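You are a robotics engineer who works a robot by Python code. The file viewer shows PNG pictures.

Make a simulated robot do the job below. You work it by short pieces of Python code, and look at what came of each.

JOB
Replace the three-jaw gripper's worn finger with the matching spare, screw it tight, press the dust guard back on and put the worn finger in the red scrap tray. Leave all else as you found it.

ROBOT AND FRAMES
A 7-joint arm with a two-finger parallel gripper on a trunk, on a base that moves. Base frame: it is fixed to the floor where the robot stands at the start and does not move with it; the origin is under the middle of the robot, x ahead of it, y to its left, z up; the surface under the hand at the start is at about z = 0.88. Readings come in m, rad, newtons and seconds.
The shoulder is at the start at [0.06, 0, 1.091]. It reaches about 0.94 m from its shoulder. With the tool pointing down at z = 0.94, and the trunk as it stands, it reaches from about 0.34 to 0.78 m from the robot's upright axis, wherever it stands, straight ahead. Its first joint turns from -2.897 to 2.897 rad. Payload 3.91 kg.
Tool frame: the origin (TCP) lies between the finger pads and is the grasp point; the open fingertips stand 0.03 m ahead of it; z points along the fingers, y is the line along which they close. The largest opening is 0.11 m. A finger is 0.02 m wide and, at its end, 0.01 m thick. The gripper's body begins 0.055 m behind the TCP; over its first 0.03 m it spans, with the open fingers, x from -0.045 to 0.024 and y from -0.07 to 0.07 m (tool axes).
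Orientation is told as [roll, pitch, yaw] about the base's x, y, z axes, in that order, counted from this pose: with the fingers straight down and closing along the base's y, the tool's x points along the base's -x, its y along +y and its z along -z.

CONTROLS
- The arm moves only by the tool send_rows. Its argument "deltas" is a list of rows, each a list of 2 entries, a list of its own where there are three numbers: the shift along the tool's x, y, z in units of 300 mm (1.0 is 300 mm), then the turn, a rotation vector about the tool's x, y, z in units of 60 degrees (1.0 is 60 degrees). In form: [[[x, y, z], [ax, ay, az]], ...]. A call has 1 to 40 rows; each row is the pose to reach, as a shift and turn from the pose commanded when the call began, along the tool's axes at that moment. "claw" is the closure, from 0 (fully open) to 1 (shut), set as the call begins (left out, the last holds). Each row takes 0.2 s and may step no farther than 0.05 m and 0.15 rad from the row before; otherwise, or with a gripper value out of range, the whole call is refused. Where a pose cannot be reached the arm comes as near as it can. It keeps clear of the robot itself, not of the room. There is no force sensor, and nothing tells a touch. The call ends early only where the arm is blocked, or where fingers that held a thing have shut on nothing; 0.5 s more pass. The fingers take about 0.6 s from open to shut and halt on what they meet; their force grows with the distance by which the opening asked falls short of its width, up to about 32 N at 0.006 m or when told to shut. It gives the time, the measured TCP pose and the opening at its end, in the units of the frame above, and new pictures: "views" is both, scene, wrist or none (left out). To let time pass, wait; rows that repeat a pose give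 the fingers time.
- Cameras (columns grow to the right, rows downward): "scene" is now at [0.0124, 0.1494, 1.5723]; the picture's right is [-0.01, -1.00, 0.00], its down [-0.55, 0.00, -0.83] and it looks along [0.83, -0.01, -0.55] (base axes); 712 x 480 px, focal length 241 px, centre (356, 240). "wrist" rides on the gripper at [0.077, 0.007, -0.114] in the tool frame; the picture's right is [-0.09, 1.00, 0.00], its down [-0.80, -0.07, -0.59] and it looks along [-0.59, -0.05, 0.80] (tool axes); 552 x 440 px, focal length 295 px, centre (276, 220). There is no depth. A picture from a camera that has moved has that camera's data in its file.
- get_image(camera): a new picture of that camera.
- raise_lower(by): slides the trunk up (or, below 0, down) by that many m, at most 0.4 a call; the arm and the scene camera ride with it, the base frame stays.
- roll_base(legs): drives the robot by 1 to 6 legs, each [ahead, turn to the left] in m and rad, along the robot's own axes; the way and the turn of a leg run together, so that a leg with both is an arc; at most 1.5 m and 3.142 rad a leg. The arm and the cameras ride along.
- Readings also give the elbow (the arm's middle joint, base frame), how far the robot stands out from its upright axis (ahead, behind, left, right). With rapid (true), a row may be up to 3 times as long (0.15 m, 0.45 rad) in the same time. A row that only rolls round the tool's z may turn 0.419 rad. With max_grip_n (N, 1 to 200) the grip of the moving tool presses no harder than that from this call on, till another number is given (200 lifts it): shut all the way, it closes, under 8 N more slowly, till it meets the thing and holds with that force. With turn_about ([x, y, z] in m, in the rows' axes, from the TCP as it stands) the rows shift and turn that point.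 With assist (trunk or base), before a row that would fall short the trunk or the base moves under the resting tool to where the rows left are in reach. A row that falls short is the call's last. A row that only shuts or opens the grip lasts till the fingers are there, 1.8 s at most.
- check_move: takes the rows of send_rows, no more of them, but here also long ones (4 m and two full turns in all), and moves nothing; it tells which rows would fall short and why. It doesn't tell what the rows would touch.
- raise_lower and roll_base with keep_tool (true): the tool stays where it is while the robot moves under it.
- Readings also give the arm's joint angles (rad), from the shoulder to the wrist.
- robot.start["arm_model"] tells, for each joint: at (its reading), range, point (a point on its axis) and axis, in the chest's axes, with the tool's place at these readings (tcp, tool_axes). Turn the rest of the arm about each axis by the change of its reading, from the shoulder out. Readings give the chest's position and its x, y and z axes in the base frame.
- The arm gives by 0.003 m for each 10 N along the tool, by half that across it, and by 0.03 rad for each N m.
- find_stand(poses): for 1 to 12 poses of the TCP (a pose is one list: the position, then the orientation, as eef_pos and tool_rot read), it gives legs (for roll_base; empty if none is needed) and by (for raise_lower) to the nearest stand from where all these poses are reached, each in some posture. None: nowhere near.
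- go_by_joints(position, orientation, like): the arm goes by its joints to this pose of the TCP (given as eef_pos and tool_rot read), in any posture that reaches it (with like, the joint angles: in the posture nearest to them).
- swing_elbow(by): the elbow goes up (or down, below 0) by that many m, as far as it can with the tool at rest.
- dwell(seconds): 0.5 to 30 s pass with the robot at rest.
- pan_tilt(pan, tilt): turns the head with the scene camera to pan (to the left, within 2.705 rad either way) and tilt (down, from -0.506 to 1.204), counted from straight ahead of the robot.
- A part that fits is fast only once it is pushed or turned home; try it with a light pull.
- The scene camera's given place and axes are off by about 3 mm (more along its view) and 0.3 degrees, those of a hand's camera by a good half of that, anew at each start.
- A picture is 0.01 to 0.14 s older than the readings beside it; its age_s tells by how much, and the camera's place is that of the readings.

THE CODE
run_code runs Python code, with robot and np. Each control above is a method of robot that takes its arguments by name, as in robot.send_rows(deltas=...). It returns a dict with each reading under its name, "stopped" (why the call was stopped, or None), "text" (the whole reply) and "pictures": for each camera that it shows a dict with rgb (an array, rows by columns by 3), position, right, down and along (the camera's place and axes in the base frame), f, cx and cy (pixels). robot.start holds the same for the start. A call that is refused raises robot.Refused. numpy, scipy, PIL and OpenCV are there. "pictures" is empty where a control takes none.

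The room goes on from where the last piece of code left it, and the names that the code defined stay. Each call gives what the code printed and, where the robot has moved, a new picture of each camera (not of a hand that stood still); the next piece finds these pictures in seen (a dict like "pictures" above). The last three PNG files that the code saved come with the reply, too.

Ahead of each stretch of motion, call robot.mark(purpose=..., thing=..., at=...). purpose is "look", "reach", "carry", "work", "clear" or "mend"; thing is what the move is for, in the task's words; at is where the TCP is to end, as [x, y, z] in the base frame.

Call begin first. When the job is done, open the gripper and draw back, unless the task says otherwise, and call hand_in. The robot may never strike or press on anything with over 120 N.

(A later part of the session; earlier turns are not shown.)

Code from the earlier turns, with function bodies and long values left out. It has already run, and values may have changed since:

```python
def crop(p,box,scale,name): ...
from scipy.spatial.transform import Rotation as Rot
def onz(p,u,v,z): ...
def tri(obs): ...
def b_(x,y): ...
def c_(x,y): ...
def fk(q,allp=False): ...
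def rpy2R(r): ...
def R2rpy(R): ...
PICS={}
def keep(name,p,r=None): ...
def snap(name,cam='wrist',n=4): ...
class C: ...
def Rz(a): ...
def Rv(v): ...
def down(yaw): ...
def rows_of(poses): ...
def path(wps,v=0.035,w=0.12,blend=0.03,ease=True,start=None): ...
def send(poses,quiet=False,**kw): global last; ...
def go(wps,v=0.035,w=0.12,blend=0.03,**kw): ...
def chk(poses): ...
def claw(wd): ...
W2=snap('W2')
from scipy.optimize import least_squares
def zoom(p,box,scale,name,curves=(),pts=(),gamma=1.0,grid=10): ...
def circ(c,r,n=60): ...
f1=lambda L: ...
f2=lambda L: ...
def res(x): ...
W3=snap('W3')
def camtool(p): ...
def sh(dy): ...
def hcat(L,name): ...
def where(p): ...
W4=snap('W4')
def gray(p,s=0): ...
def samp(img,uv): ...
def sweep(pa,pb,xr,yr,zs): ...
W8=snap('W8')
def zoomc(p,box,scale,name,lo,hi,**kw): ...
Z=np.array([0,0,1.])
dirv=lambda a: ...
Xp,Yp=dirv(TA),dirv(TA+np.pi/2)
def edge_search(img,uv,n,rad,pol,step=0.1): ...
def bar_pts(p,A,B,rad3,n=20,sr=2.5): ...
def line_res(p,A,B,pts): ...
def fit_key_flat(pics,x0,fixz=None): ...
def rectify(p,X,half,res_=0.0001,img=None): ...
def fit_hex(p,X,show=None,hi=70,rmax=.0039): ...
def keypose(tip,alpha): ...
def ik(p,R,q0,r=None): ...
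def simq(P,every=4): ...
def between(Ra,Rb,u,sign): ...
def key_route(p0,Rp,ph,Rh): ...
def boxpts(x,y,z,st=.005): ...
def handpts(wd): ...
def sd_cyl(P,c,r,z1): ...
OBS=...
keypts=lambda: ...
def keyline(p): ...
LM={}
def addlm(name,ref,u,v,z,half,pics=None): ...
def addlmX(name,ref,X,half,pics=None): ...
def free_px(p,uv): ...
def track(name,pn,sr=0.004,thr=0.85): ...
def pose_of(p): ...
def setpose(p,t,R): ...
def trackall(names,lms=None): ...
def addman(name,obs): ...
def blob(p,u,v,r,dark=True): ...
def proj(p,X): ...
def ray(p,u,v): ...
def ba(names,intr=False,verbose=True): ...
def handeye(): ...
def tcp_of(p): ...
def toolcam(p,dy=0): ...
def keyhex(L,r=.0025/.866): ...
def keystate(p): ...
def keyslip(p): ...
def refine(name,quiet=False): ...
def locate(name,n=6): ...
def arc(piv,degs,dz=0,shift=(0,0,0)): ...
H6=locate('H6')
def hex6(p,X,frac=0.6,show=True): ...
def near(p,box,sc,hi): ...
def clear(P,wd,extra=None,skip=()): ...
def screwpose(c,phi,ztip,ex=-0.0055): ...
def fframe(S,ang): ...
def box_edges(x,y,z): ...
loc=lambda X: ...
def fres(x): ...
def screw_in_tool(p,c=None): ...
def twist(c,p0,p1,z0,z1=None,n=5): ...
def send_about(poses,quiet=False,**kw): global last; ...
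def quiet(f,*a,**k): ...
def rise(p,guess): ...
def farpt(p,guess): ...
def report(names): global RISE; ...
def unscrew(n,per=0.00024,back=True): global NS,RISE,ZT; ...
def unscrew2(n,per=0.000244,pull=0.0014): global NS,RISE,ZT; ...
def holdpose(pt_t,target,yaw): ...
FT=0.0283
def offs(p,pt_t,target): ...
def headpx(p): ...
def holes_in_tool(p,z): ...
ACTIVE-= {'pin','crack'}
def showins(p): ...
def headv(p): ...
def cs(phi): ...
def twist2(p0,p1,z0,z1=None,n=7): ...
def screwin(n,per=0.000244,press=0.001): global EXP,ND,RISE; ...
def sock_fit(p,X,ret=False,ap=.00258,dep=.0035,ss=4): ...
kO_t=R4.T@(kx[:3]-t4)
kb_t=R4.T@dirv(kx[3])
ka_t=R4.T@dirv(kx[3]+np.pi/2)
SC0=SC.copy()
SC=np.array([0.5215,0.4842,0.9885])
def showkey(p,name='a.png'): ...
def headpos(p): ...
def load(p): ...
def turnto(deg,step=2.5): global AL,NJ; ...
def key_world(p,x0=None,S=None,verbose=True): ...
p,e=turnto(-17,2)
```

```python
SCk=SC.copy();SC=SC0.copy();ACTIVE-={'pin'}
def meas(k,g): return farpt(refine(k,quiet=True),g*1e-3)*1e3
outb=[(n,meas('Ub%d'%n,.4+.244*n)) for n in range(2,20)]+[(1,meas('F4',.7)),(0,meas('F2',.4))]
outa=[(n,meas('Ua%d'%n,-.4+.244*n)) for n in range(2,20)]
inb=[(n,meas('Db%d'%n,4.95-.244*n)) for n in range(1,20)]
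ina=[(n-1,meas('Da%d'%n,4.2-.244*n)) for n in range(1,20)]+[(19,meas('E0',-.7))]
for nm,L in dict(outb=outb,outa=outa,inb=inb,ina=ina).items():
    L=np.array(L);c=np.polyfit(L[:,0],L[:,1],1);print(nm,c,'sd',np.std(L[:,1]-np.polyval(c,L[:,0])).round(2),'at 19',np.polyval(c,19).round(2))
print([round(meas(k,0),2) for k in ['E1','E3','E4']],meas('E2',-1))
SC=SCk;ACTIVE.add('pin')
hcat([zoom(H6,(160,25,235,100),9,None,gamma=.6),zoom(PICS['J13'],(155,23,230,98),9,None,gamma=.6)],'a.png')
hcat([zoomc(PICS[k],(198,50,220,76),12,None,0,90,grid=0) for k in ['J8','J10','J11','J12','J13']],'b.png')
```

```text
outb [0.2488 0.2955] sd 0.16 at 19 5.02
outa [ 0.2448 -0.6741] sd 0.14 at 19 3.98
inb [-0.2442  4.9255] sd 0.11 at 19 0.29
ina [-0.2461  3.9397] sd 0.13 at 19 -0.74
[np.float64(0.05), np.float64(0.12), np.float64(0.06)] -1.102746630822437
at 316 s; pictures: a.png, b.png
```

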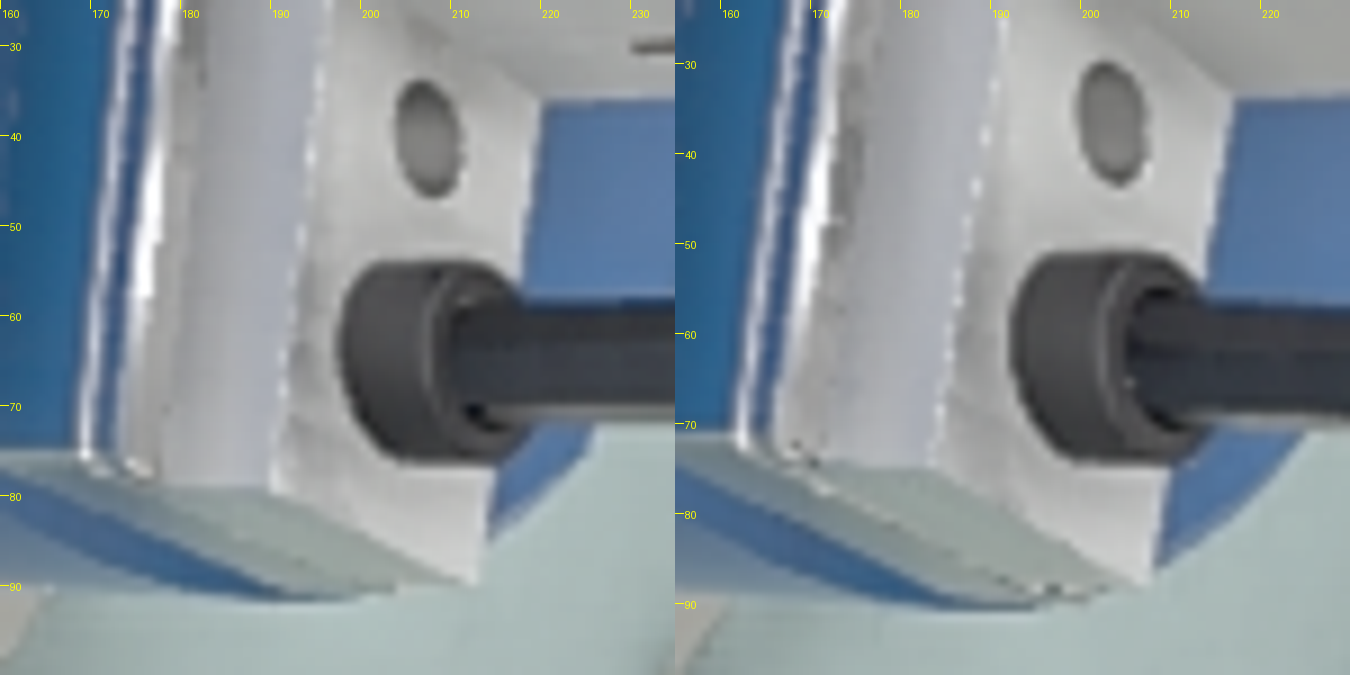

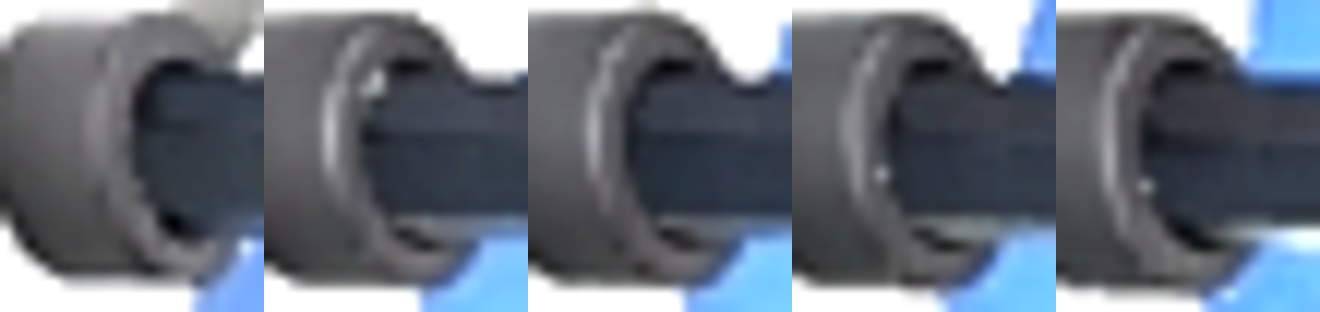

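```python
gp=kO_t+ka_t*.055;Rd=Rv([0,np.radians(4.0),0])
kO0,kb0,ka0=kO_t.copy(),kb_t.copy(),ka_t.copy()
kO_t=gp+Rd@(kO_t-gp);kb_t=Rd@kb_t;ka_t=Rd@ka_t;ktip_t=kO_t+kb_t*.033
print(kO_t);tipn=keystate(PICS['J13'])
base=SC+[0.0006,0.0002,-.0036]
AL=np.radians(-10)
P=[keypose(base+[0,0,z],np.radians(a)) for z,a in ((0,-12),(0,-10.5),(.001,-10),(.003,-10),(.006,-10),(.011,-10),(.015,-10))]
print([((p-C.p)*1e3).round(1) for p,R in P[:2]],Rot.from_matrix(P[0][1]@C.R.T).as_rotvec())
assert kO_t[2]<kO0[2] and np.linalg.norm((tipn-SC)[:2])<0.002
robot.mark(purpose='clear',thing='hex key',at=list(P[-1][0]))
r=send(P)
J14=locate('J14',n=14);keystate(J14);hex6(J14,SC);print(sock_fit(J14,SC))
x,I=fit_hex(J14,SC,hi=90)
c=proj(J14,SC).astype(int)
hcat([near(J14,(c[0]-14,c[1]-15,c[0]+12,c[1]+15),22,90),I],'a.png')
zoom(J14,(130,0,330,250),4.4,'b.png',gamma=0.7,curves=[circ(SC,.005),keyline(J14)],pts=[LM['footA']['X'],LM['footB']['X'],LM['pin']['X']])
```

```text
[0.0551 0.0001 0.0198]
tip-socket mm [ 0.18  1.13 -3.37] alpha -13.4 b [-0.018  0.013 -1.   ]
[array([1.2, 3.2, 1.3]), array([2. , 4.4, 1.3])] [-0.0088 -0.0338  0.0268]
t 317.8 pos [0.5718, 0.4555, 1.0457] err mm [0.5 0.7 1. ] rot [1.051, -0.038, -0.239] rerr [ 0.003 -0.003 -0.002] w 0.0044 q [0.953, 0.922, 1.035, 1.752, 0.559, 0.422, -0.202] chest z 1.092
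J14 adj [ 0.1 -0.3 -0.4  0.8 -1.2  2.7] {'g_fr': 0.26, 'b_fl': 0.11, 'pin': 0.09, 'cardBL': 0.04, 'cardBR': 0.1}
tcp by cam [0.5709 0.4549 1.0449] minus cmd mm [-0.38  0.02  0.15] rot err [ 0.0024 -0.0022 -0.0015]
tip-socket mm [ 0.36  0.4  11.52] alpha -10.09 b [ 0.002  0.002 -1.   ]
centre [0.5215 0.4841 0.9885] r 0.0026 corner deg 56.08776617213334 amp mm 0.10015046656120395
(51.9, 0.06, array([ 0. , -0.1]))
hex centre [0.5216 0.4841 0.9885] corner deg 53.13393049552722 AF 4.9168846930317045
at 318 s; pictures: scene, wrist, a.png, b.png
```

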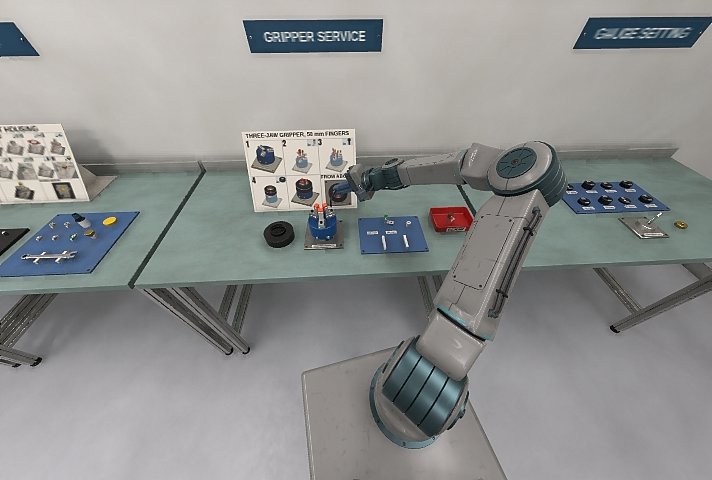

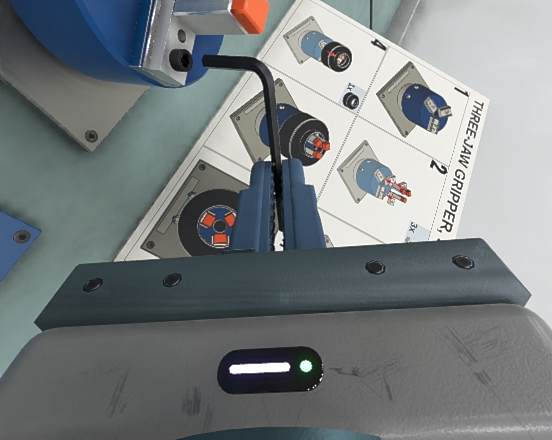

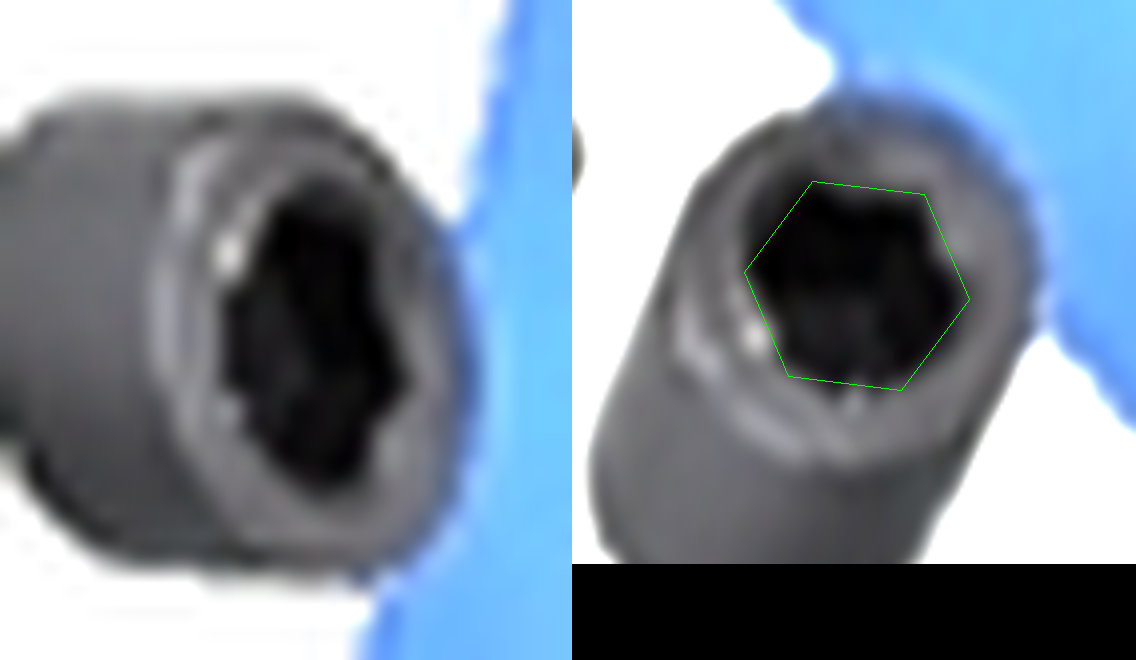

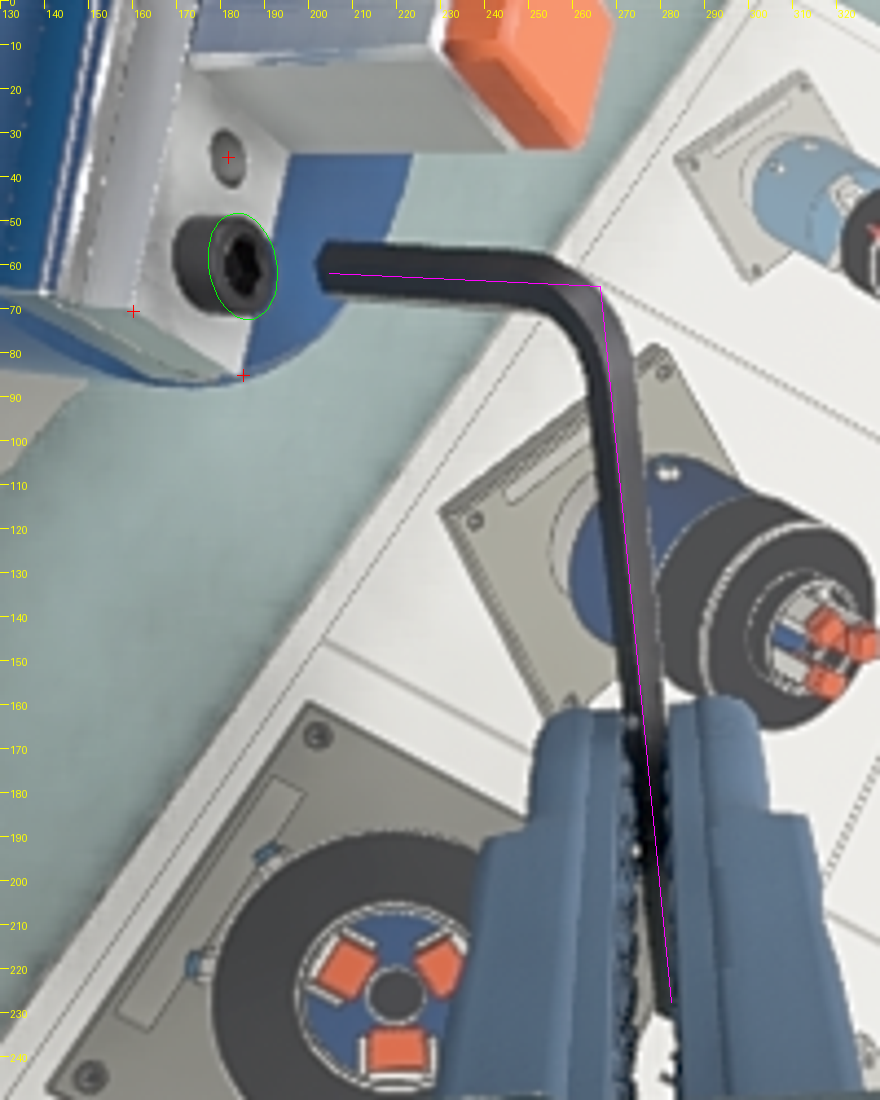

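```python
ACTIVE-={'pin'}
KO=np.array([0.4785,0.2108,0.9022]);KA=np.radians(11.1)
Mt=np.stack([kb_t,ka_t,np.cross(kb_t,ka_t)],1);Rput=Rz(KA)@Mt.T;pk=KO-Rput@kO_t
pkc=pk-[.0015,-.001,0]
Rc_=C.R.copy()
P=path([(C.p+[0.0,-.045,.015],between(Rput,Rc_,(.85,.9),1)),([0.49,0.32,1.03],between(Rput,Rc_,(.25,.28),1)),(pkc+[0,0,.04],Rput),(pkc+[0,0,.005],Rput)],v=0.025,w=0.135,blend=0.03)
clear(P,.005,keypts());chk(P)
robot.mark(purpose='carry',thing='hex key',at=list(pk))
r=send(P)
K10=locate('K10');t,R=tcp_of(K10);d=offs(K10,kO_t,KO);print((t+R@ktip_t)[2],(t+R@(kO_t+.08*ka_t))[2])
zoom(K10,(180,30,340,250),4.5,'a.png',gamma=0.7,curves=[keyline(K10)])
```

```text
{'body': (15.7, 0), 'uprights': (27.2, 0), 'green': (71.5, 10), 'guard': (176.4, 0), 'bush': (65.2, 19), 'plate': (6.0, 19), 'card': (125.4, 0)}
every row is in reach
t 322.3 pos [0.4557, 0.2606, 0.9281] err mm [ 0.6 -1.5  0.3] rot [-0.524, -0.06, 1.802] rerr [-0.003  0.001  0.002] w 0.0044 q [0.513, 0.44, 0.18, 2.351, -0.515, -0.168, -1.239] chest z 1.092
K10 adj [ 0.4  1.1 -0.1  0.5 -0.4  0.5] {'l50a': 0.04, 'l50b': 0.01, 'l38a': 0.04, 'l38b': 0.04, 'gh1': 0.04, 'cardBR': 0.01}
tcp by cam [0.4572 0.2595 0.9286] minus cmd mm [ 2.14 -2.62  0.78] rot err [-0.0024  0.0002  0.0016]
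to go mm [-0.71  1.64 -5.9 ] in tool [-1.4   3.28  5.03]
0.9080728729137902 0.9079106658962622
at 322 s; pictures: scene, wrist, a.png
```

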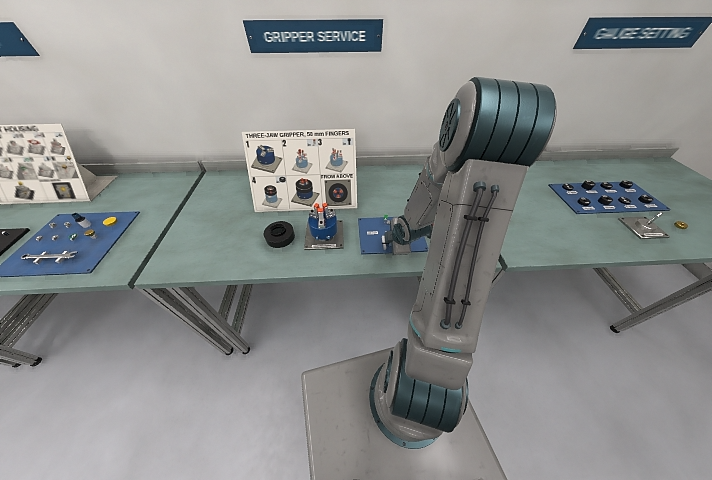

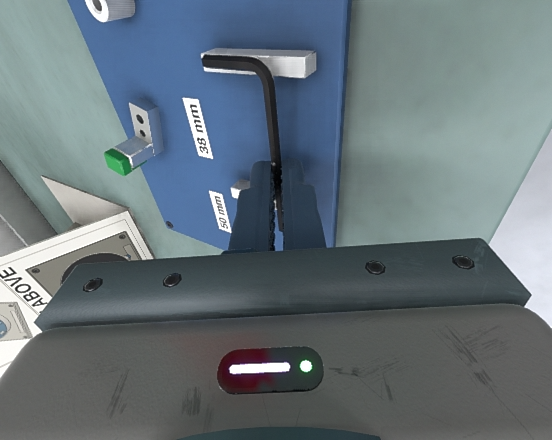

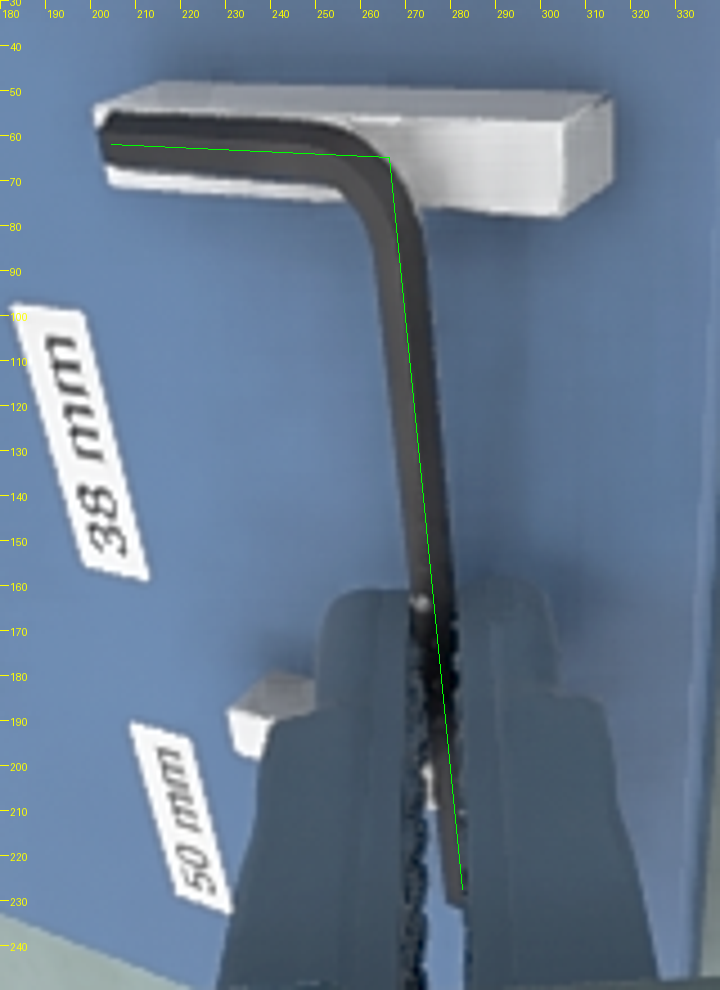

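```python
r=go([(C.p+d*[1,.8,1],None)],v=0.003)
robot.mark(purpose='clear',thing='hex key',at=list(C.p-C.R[:,2]*.03))
r=send([(C.p,C.R)],claw=claw(0.0135))
assert r['gripper_width']>0.012
r=go([(C.p-C.R[:,2]*.035,None)],v=0.02,views='wrist')
K11=keep('K11',r['pictures']['wrist'],r)
Rg=down(0.387)
P=path([([0.43,0.33,1.07],Rv(-Yp*.25)@down(1.35)),([0.455,0.63,1.09],Rg),([0.465,0.675,1.03],Rg),([0.465,0.675,0.968],Rg)],v=0.04,w=.135,blend=.04)
clear(P[1:],.075,skip=('guard',))
robot.mark(purpose='reach',thing='dust guard',at=[0.465,0.675,0.944])
r=send(P,claw=claw(0.075))
refine('K11');fit_key_flat([K11],[*KO,KA],fixz=KO[2])
D1=locate('D1')
def fit_ring(pics,x0,fixr=None,fixz=None,sr=2.5):
    """far and side outline of a flat top of radius r"""
    x=np.array(x0,float)
    for it in range(3):
        obs=[]
        for p in pics:
            X=circ(x[:3],x[3],90)[:-1];uv=proj(p,X);n=uv-proj(p,x[:3]);n/=np.linalg.norm(n,axis=1)[:,None]
            out=(X-x[:3]);vis=((p['position']-X)[:,:2]*out[:,:2]).sum(1)<0
            e,s_=edge_search(gray(p,.5),uv,n,sr,1);g=gray(p);ok=vis&(s_>14)&(samp(g,e-3*n)<85)&(np.abs(np.diff(np.stack([samp(np.asarray(p['rgb'],float)[...,c],e-3*n) for c in (0,2)]),axis=0)[0])<14);obs.append((p,e[ok]))
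        def rs(x):
            o=[1e3*(np.linalg.norm((onz(p,u,v,x[2])-x[:3])[:2])-x[3]) for p,e in obs for u,v in e]
            return o+([1e6*(x[3]-fixr)] if fixr else [])+([1e6*(x[2]-fixz)] if fixz else [])
        f=least_squares(rs,x,loss='soft_l1',f_scale=.2,x_scale=1e-3);x=f.x
    print('ring',x,[len(e) for p,e in obs],np.median(np.abs(f.fun)).round(2));return x
g0=fit_ring([W2,W3,W4],[.4955,.5155,.991,.0525]);RG=g0[3]
for p in (W2,W3,W4): fit_ring([p],g0,fixr=RG)
t,R=tcp_of(W4);GT=R.T@(g0[:3]-t);print('tcp at first grip',t,'guard top in tool',GT)
g1=fit_ring([D1],[.4645,.675,.9135,RG],fixr=RG,sr=4)
zoom(D1,(160,40,400,250),4.5,'a.png',gamma=.6,curves=[circ(g1[:3],RG)])
```

```text
t 323.4 pos [0.4534, 0.2622, 0.9235] err mm [-1.  -1.2  1.6] rot [-0.527, -0.063, 1.8] rerr [ 0.001 -0.001 -0.001] w 0.0044 q [0.489, 0.452, 0.155, 2.356, -0.499, -0.192, -1.248] chest z 1.0921
t 324.0 pos [0.4541, 0.2628, 0.9229] err mm [-0.3 -0.6  1. ] rot [-0.529, -0.065, 1.8] rerr [ 0.003 -0.003 -0.001] w 0.0131 q [0.485, 0.452, 0.152, 2.358, -0.496, -0.195, -1.25] chest z 1.092
t 325.1 pos [0.4374, 0.2573, 0.9521] err mm [-0.3 -0.2  0. ] rot [-0.529, -0.063, 1.8] rerr [ 0.001 -0.003 -0.001] w 0.0132 q [0.609, 0.353, 0.274, 2.403, -0.569, -0.129, -1.189] chest z 1.092
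{'body': (54.8, 14), 'uprights': (31.0, 7), 'green': (101.7, 0), 'bush': (139.5, 0), 'plate': (49.0, 14), 'card': (153.9, 14)}
t 328.9 pos [0.4645, 0.6756, 0.9693] err mm [-0.5  0.6  1.3] rot [0.0, 0.002, 0.388] rerr [-0.001  0.002  0.001] w 0.0751 q [-0.175, 0.932, 0.436, 1.15, -0.38, 1.138, 0.613] chest z 1.0915
K11 adj [-0.6  1.   0.3  0.4  0.6  0.8] {'l50a': 0.04, 'l38a': 0.02, 'l38b': 0.01, 'gh1': 0.02, 'cardBR': 0.03}
[0.478  0.211  0.9022 0.1874] 10.73869644135932 [np.float64(-0.0), np.float64(0.0)] [(np.float64(4.99), np.float64(5.43))]
D1 adj [ 0.1  0.9 -0.3  0.4  0.1  0.3] {'g_fl': 0.01}
tcp by cam [0.4645 0.6744 0.9696] minus cmd mm [-0.47 -0.58  1.61] rot err [-0.0007  0.0001  0.0002]
ring [0.496  0.5142 0.9914 0.0526] [66, 52, 50] 0.06
ring [0.4959 0.5141 0.9915 0.0526] [66] 0.06
ring [0.496  0.5142 0.9913 0.0526] [52] 0.05
ring [0.496  0.5142 0.9914 0.0526] [50] 0.05
tcp at first grip [0.4965 0.5144 1.0222] guard top in tool [0.0006 0.     0.0308]
ring [0.4645 0.675  0.9135 0.0526] [0] 0.0
at 329 s; pictures: scene, wrist, a.png
```

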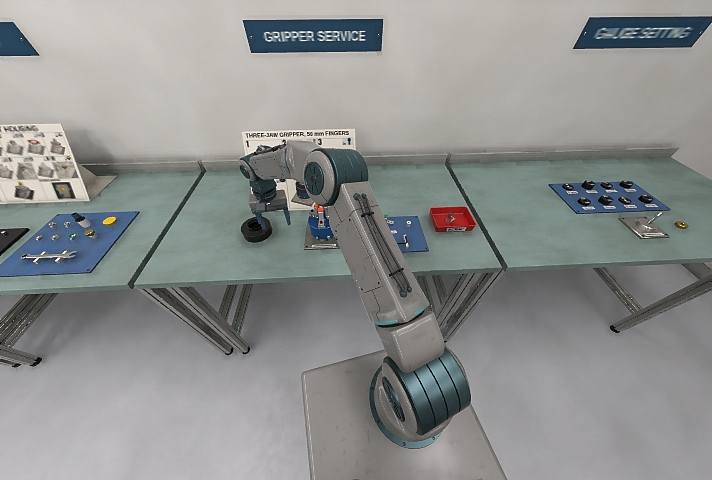

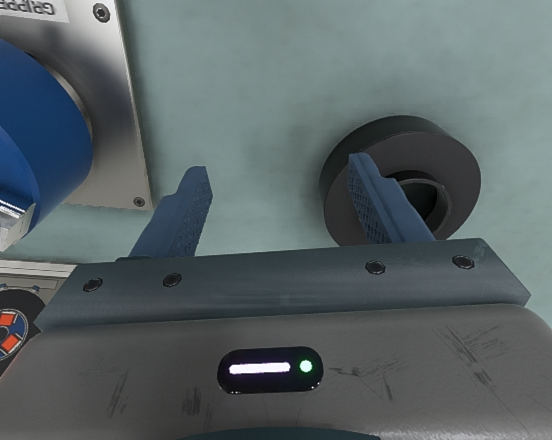

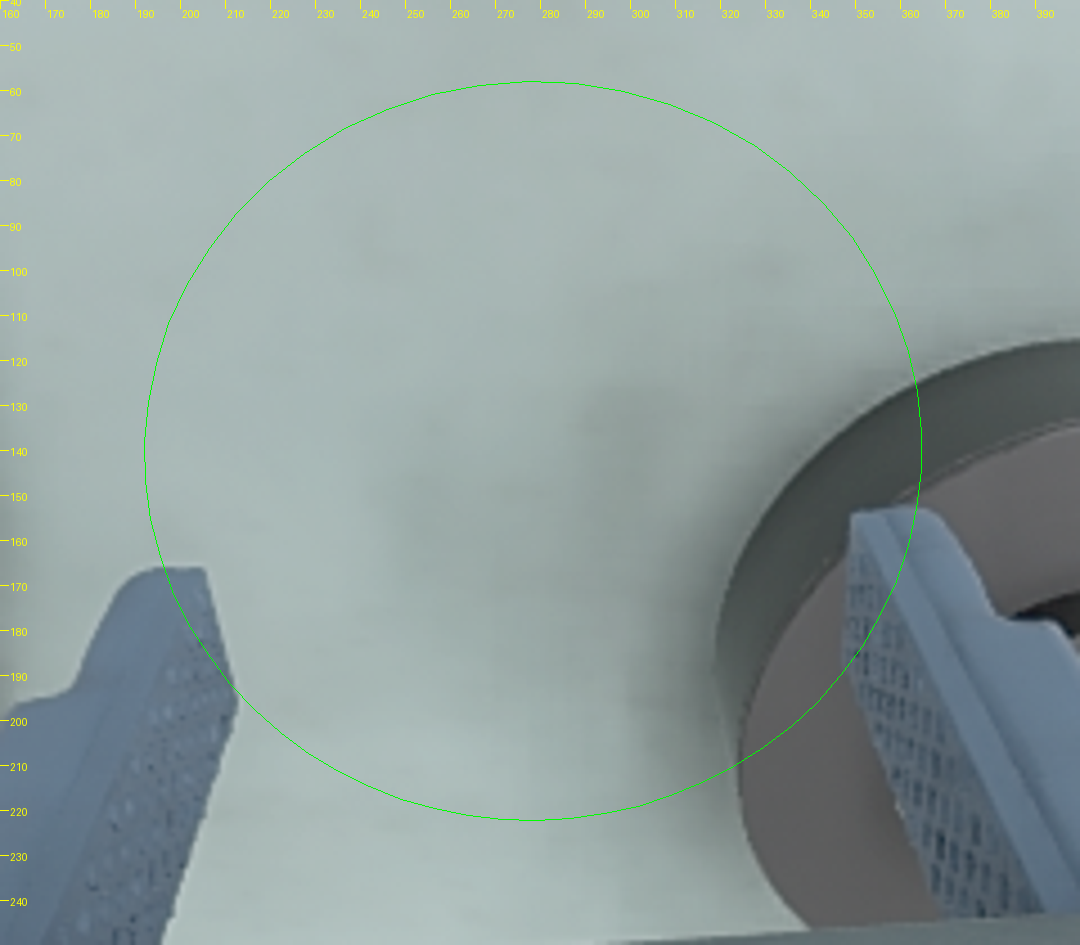

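```python
pts=[(324.5,212),(335,240),(341,166),(400,133),(450,140),(475,160),(481,183),(470,214)]
f=least_squares(lambda x:[1e3*(np.linalg.norm(onz(D1,u,v,.914)[:2]-x)-RG) for u,v in pts],[.48,.77]);print(f.x,f.fun.round(1))
g1=fit_ring([D1],[*f.x,.914,RG],fixr=RG,sr=3)
refine('W8');g8=fit_ring([W8],[.4645,.675,.9135,RG],fixr=RG,sr=4)
g1=fit_ring([D1],[*f.x,g8[2],RG],fixr=RG,fixz=g8[2],sr=3)
S5=snap('S5','scene')
zoom(D1,(300,100,500,260),5,'a.png',gamma=.6,curves=[circ(g1[:3],RG),circ(g1[:3]+[0,0,.0115],.028),circ([g1[0],g1[1],.882],RG)])
zoom(S5,(215,150,345,265),8,'b.png',curves=[circ(g1[:3],RG)])
chk([(np.array([g1[0],g1[1],z]),Rg) for z in (.97,.944,1.05)])
```

```text
[0.4762 0.7663] [-1.2 -1.5  1.   0.4 -1.7 -0.7 -0.1 -0.3]
ring [0.4767 0.7676 0.9127 0.0526] [32] 0.04
W8 adj [ 0.2  1.4 -0.3  0.6  0.   0.5] {'g_fl': 0.01}
ring [0.4645 0.6754 0.9125 0.0526] [49] 0.05
ring [0.4768 0.7677 0.9125 0.0526] [32] 0.03
would fall short: row 3 (row 3: the arm is stretched; short by 0.044 m and 0.0 rad; the last pose is in reach with the trunk moved by 0.05 m; with assist the robot looks for a place from which the rows are in reach)
at 329 s; pictures: scene, wrist, a.png, b.png
```

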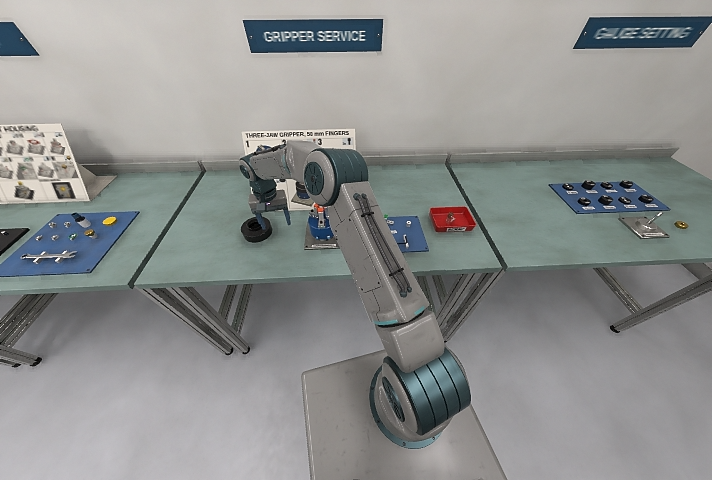

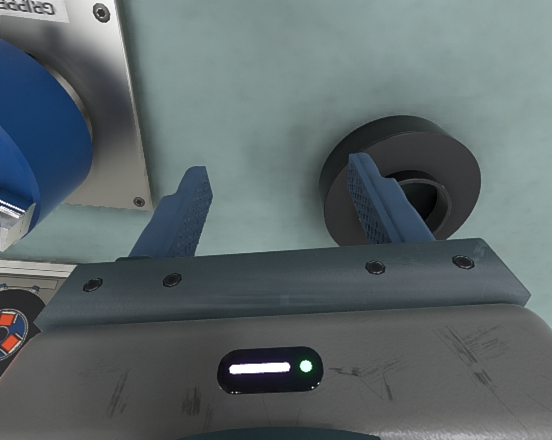

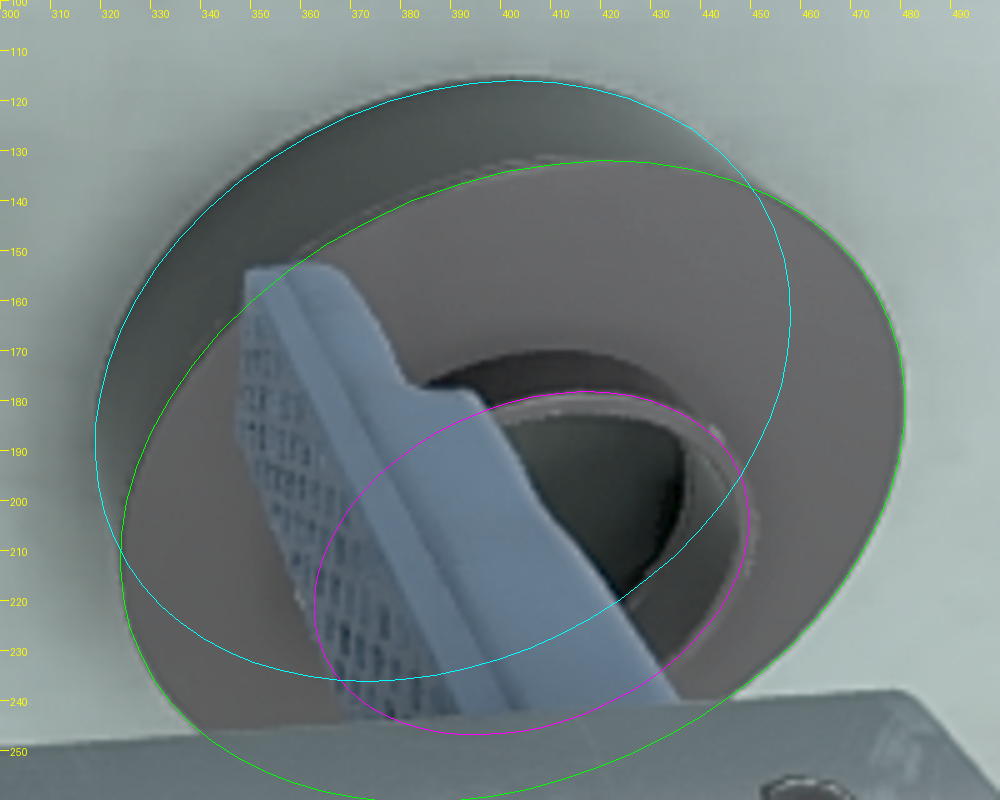

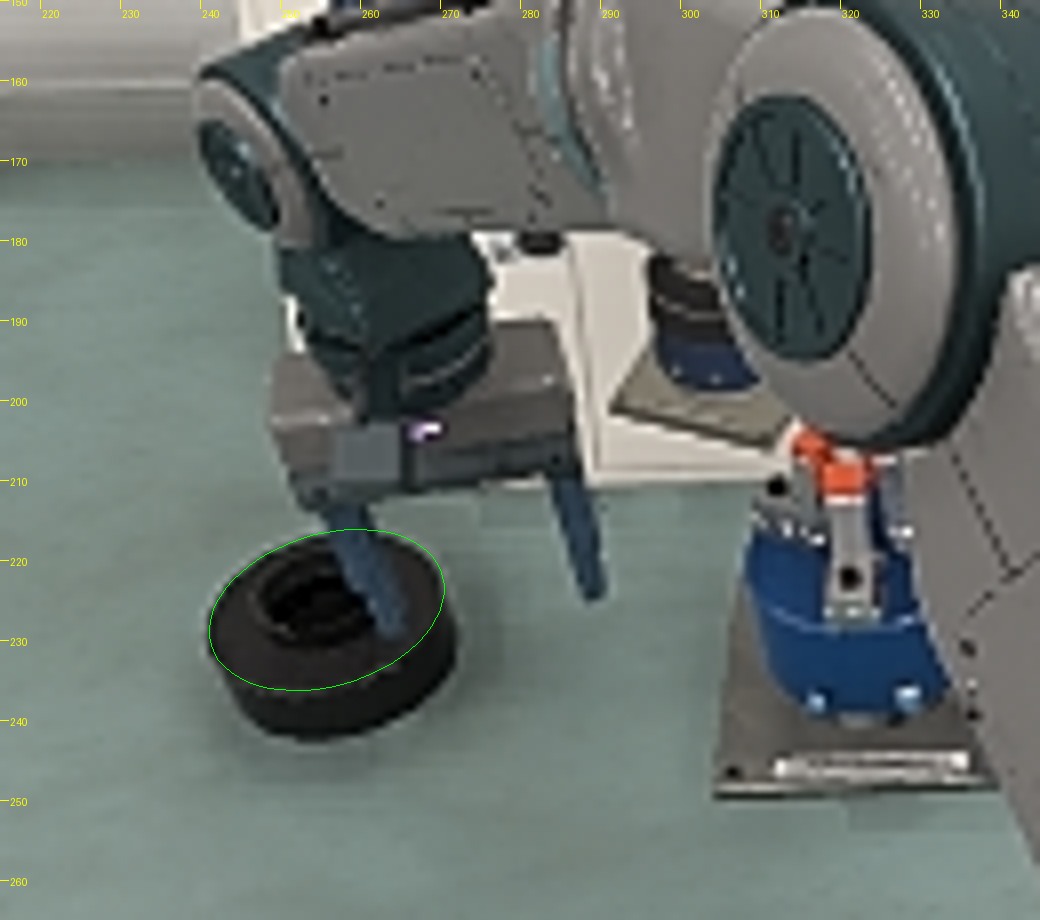

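```python
Rgt=Rv(-dirv(0.387+np.pi/2)*np.radians(8))@Rg;print(Rgt[:,2])
GP=np.array([0.0003,0,FT+.003])
pg=g1[:3]-Rgt@GP
P=path([(pg+[0,0,.026],Rgt),(pg+[0,0,.015],Rgt)],v=0.025,w=.06,blend=.01);chk(P+[(pg,Rgt)]);simq(P,10)
OBS['guard']=(g1[:2],.054,.913);OBS['collar']=(g1[:2],.029,.925);clear(P,.075)
robot.mark(purpose='reach',thing='dust guard',at=list(pg))
r=send(P)
D2=locate('D2');g2=fit_ring([D2],g1,fixr=RG,sr=4);d=offs(D2,GP,g2[:3])
zoom(D2,(160,40,400,250),4.5,'a.png',gamma=.6,curves=[circ(g2[:3],RG)])
```

```text
[ 0.1289  0.0525 -0.9903]
every row is in reach
0 [-0.2   0.95  0.43  1.12 -0.39  1.13  0.62] elbow [0.27 0.41 1.28] wrist [0.46 0.68 1.17] 
5 [-0.35  1.1   0.39  0.82 -0.45  1.16  0.68] elbow [0.26 0.47 1.23] wrist [0.45 0.76 1.16] 
{'body': (61.9, 0), 'uprights': (74.0, 0), 'green': (337.4, 0), 'guard': (14.5, 5), 'bush': (429.6, 0), 'collar': (9.3, 5), 'plate': (38.5, 5), 'card': (120.3, 5)}
t 330.9 pos [0.4728, 0.766, 0.9607] err mm [-0.3 -0.2  2.1] rot [-0.002, -0.139, 0.387] rerr [-0.002 -0.    -0.   ] w 0.0751 q [-0.36, 1.098, 0.374, 0.819, -0.44, 1.161, 0.677] chest z 1.0915
no marks
tcp by cam [0.4727 0.766  0.9599] minus cmd mm [-0.32 -0.22  1.35] rot err [-0.0036 -0.0009 -0.003 ]
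ring [0.4768 0.7676 0.9127 0.0526] [47] 0.07
to go mm [  0.3    0.28 -16.16] in tool [ 1.86  0.2  16.06]
at 331 s; pictures: scene, wrist, a.png
```

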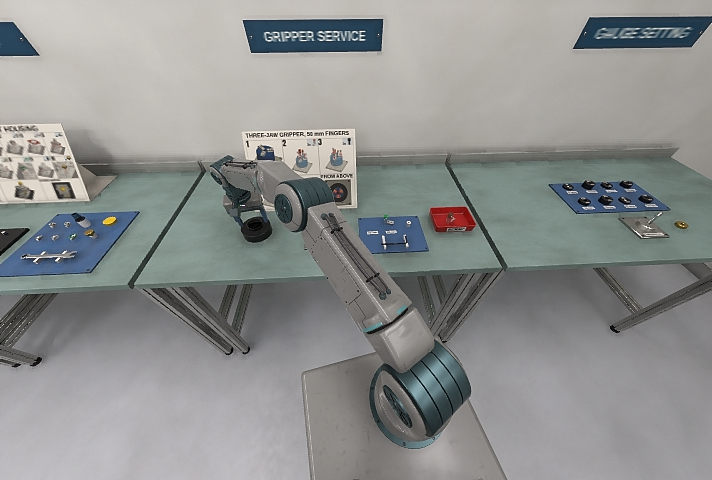

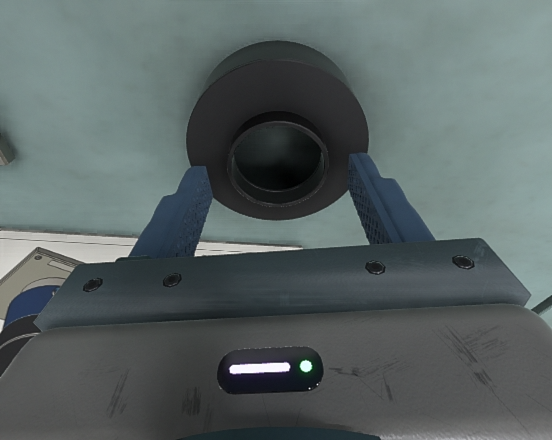

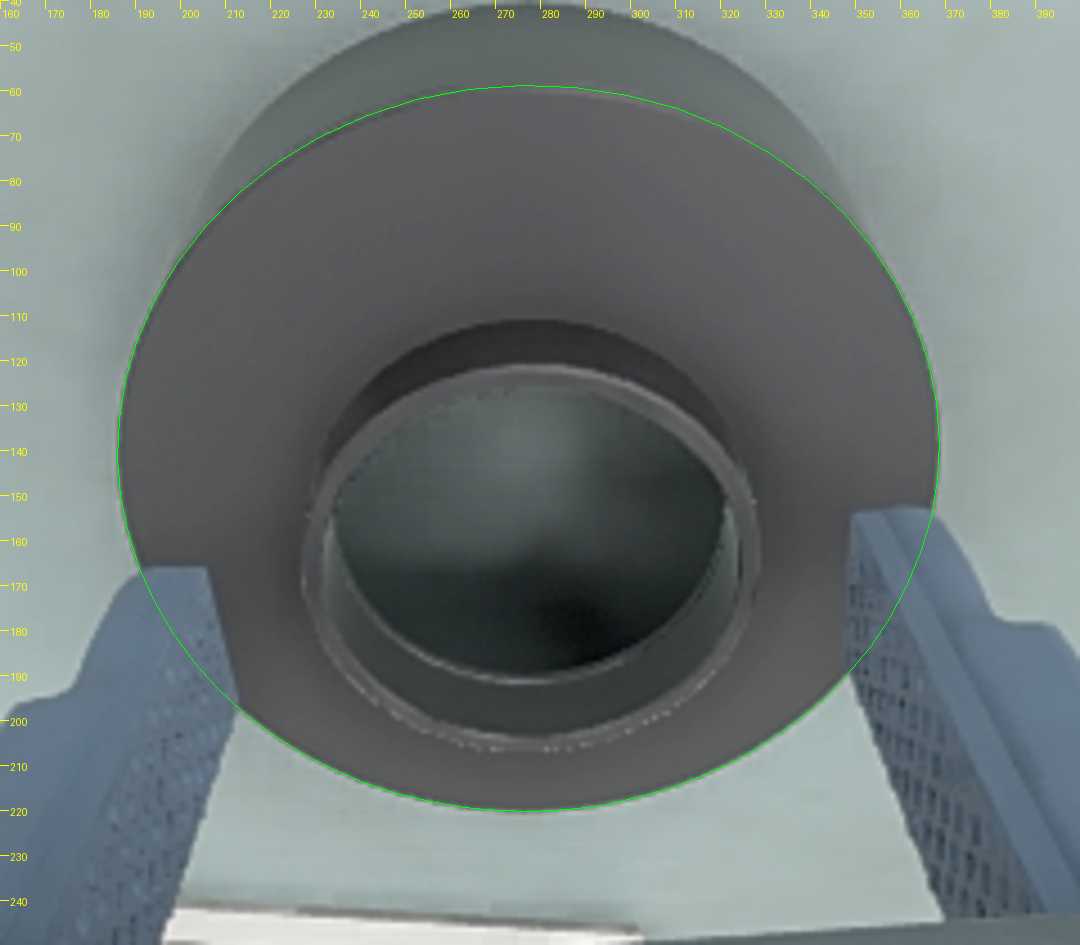

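```python
r=go([(C.p+d+[0,0,.0003],None)],v=0.007)
r=send([(C.p,C.R)],claw=1.0)
D3=locate('D3');g3=fit_ring([D3],g2,fixr=RG,sr=3)
t,R=tcp_of(D3);GP=R.T@(g3[:3]-t);print(GP)
assert 0.054<r['gripper_width']<0.058
GUP=R.T@Z
Rgs=Rv(np.cross(Rgt@GUP,Z))@Rgt
SEAT=g0[:3].copy()
ps=SEAT-Rgs@GP
gpts=np.concatenate([(circ([0,0,z],RG,24))@R+GP for z in (0,-.031)])
P=path([(C.p+[-.003,-.005,.03],Rgs),([0.46,0.665,1.115],Rgs),(ps+[0,0,.097],Rgs),(ps+[0,0,.038],Rgs)],v=0.028,blend=.025)
OBS.pop('guard');OBS.pop('collar');clear(P[1:-3],.056,gpts);chk(P)
```

```text
t 332.1 pos [0.473, 0.7663, 0.9456] err mm [-0.4 -0.2  2.9] rot [0.0, -0.141, 0.384] rerr [ 0.001 -0.001 -0.003] w 0.0751 q [-0.36, 1.115, 0.368, 0.831, -0.442, 1.133, 0.682] chest z 1.0915
t 333.1 pos [0.4728, 0.7666, 0.9457] err mm [-0.6  0.1  3. ] rot [0.0, -0.141, 0.384] rerr [ 0.001 -0.001 -0.003] w 0.056 q [-0.36, 1.115, 0.368, 0.831, -0.442, 1.133, 0.682] chest z 1.0915
no marks
tcp by cam [0.4725 0.7657 0.9444] minus cmd mm [-0.83 -0.77  1.73] rot err [-0.0008 -0.0024 -0.0003]
ring [0.4768 0.7673 0.9127 0.0526] [45] 0.06
[-0.    -0.     0.032]
{'body': (69.3, 8), 'uprights': (30.2, 9), 'green': (223.5, 11), 'bush': (311.9, 11), 'plate': (30.2, 0), 'card': (85.5, 0)}
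every row is in reach
at 333 s; pictures: scene, wrist
```

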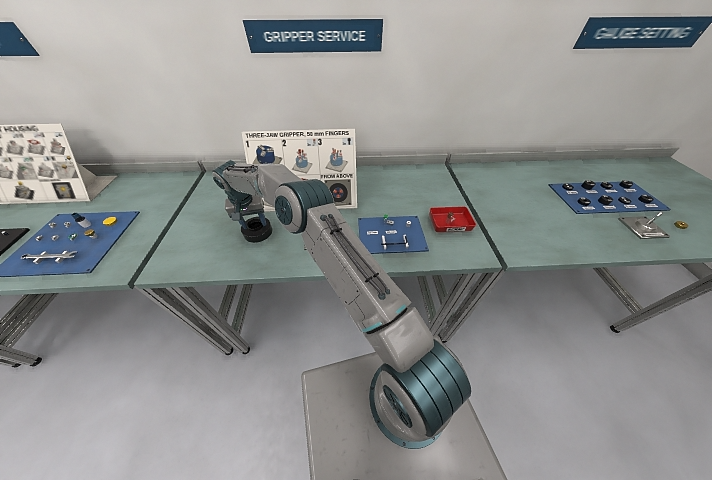

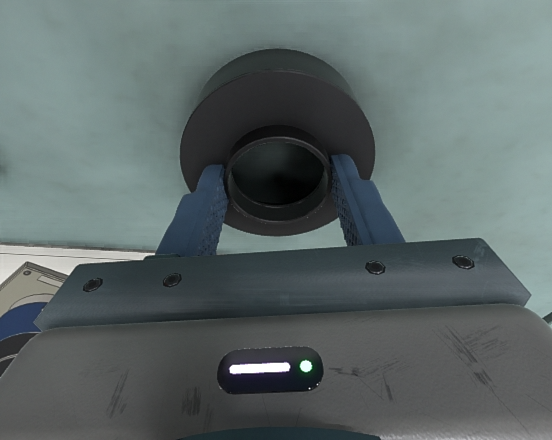

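```python
robot.mark(purpose='carry',thing='dust guard',at=list(ps))
r=send(P)
D4=locate('D4',n=8);d=offs(D4,GP,SEAT);t,R=tcp_of(D4);g4=fit_ring([D4],[*(t+R@GP),RG],fixr=RG);print((g4[:3]-SEAT)*1e3)
zoom(D4,(160,20,400,250),4.5,'a.png',gamma=.6,curves=[circ(g4[:3],RG)])
```

```text
t 336.8 pos [0.491, 0.5119, 1.0612] err mm [-0.7 -0.6  0.1] rot [0.0, -0.14, 0.384] rerr [ 0.001  0.002 -0.003] w 0.056 q [0.122, 0.539, 0.414, 1.585, -0.298, 0.937, 0.389] chest z 1.0912
D4 adj [ 1.   0.8 -0.7  0.6 -0.3  0.2] {'b_fl': 0.04, 'l50a': 0.03, 'l50b': 0.07}
tcp by cam [0.4917 0.5119 1.0602] minus cmd mm [-0.06 -0.64 -0.91] rot err [ 0.001   0.002  -0.0014]
to go mm [  0.12   0.61 -37.08] in tool [ 4.84  0.52 36.77]
ring [0.4958 0.5136 1.0283 0.0526] [41] 0.04
[-0.1466 -0.6012 36.956 ]
at 337 s; pictures: scene, wrist, a.png
```

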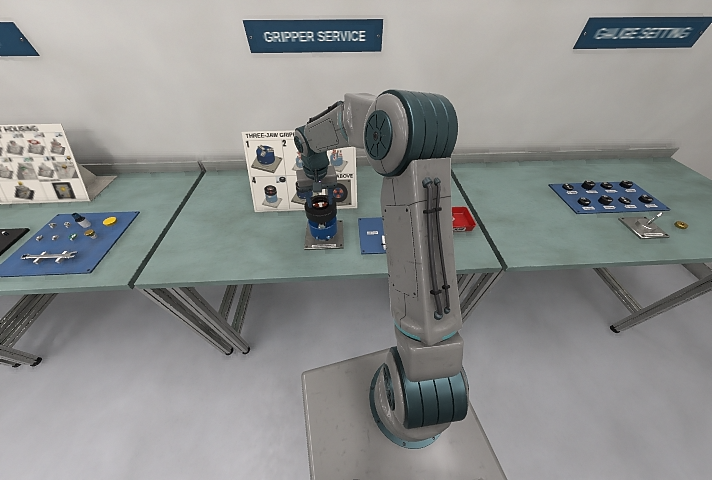

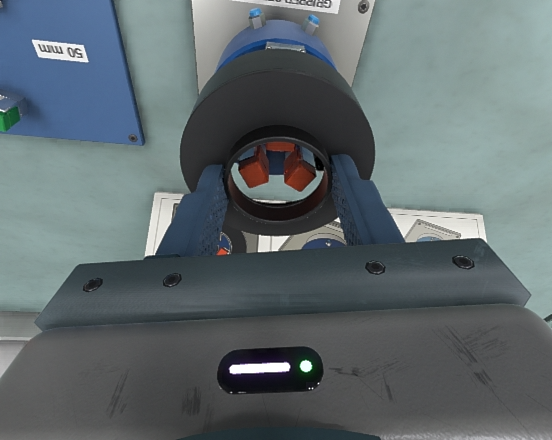

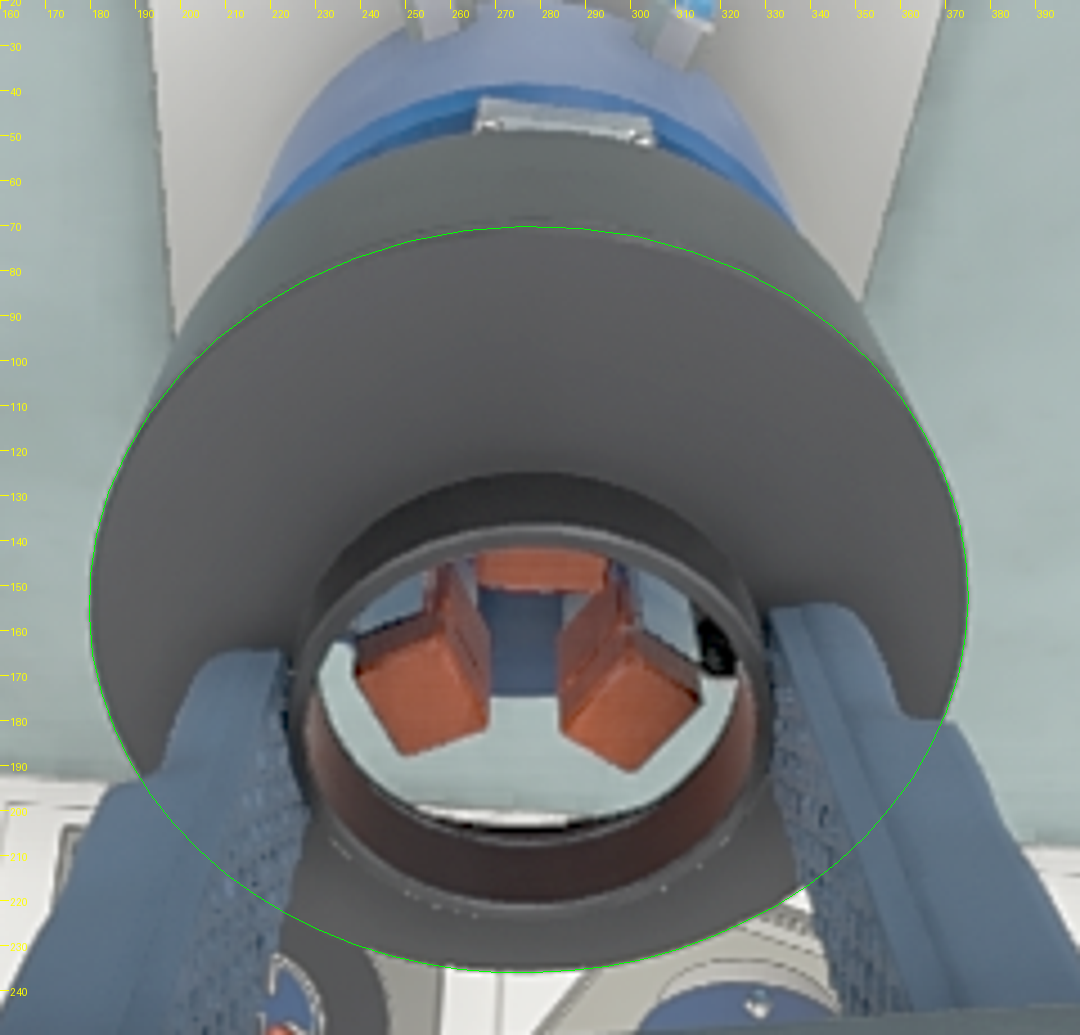

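```python
def gstate(name):
    p=locate(name,n=6);t,R=tcp_of(p);g=quiet(fit_ring,[p],[*(t+R@GP),RG],fixr=RG);print('guard - seat mm',((g[:3]-SEAT)*1e3).round(2),'slip in hand',((g[:3]-(t+R@GP))*1e3).round(2));return p,g[:3]-SEAT
r=go([(C.p+[d[0],d[1]*.8,-.002],None),(C.p+[d[0],d[1]*.8,-.013],None)],v=0.003,blend=.001)
D5,e=gstate('D5')
if abs(e[2]-0.024)<0.0015:
    r=go([(C.p+[-e[0]*.7,-e[1]*.7,-.001],None),(C.p+[-e[0]*.7,-e[1]*.7,-.014],None)],v=0.003,blend=.001)
    D6,e=gstate('D6');zoom(D6,(160,20,400,250),4.5,'a.png',gamma=.6)
```

```text
t 338.3 pos [0.4915, 0.5133, 1.0478] err mm [-0.4  0.3 -0.3] rot [0.0, -0.14, 0.384] rerr [ 0.001  0.002 -0.003] w 0.056 q [0.138, 0.559, 0.438, 1.597, -0.326, 0.915, 0.412] chest z 1.0909
D5 adj [ 0.   1.1 -0.3  1.  -0.   0.2] {'b_fl': 0.03, 'l50a': 0.04, 'l50b': 0.03}
tcp by cam [0.4918 0.5126 1.0479] minus cmd mm [-0.08 -0.43 -0.16] rot err [ 0.0001  0.0028 -0.0014]
guard - seat mm [-0.09  0.05 24.7 ] slip in hand [-0.05 -0.01 -0.13]
t 340.0 pos [0.4912, 0.5129, 1.0353] err mm [-0.7 -0.   1.2] rot [0.0, -0.14, 0.384] rerr [ 0.001  0.002 -0.003] w 0.056 q [0.133, 0.572, 0.428, 1.613, -0.335, 0.885, 0.419] chest z 1.0909
D6 adj [-0.5 -0.7  0.  -0.6  0.4 -0.1] {'g_nl': 0.01, 'b_fl': 0.03, 'l50a': 0.03, 'l50b': 0.04}
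tcp by cam [0.4917 0.5122 1.0347] minus cmd mm [-0.19 -0.7   0.65] rot err [ 0.      0.0013 -0.0011]
guard - seat mm [-0.05 -0.27 11.53] slip in hand [-0.01 -0.01 -0.12]
at 340 s; pictures: scene, wrist, a.png
```

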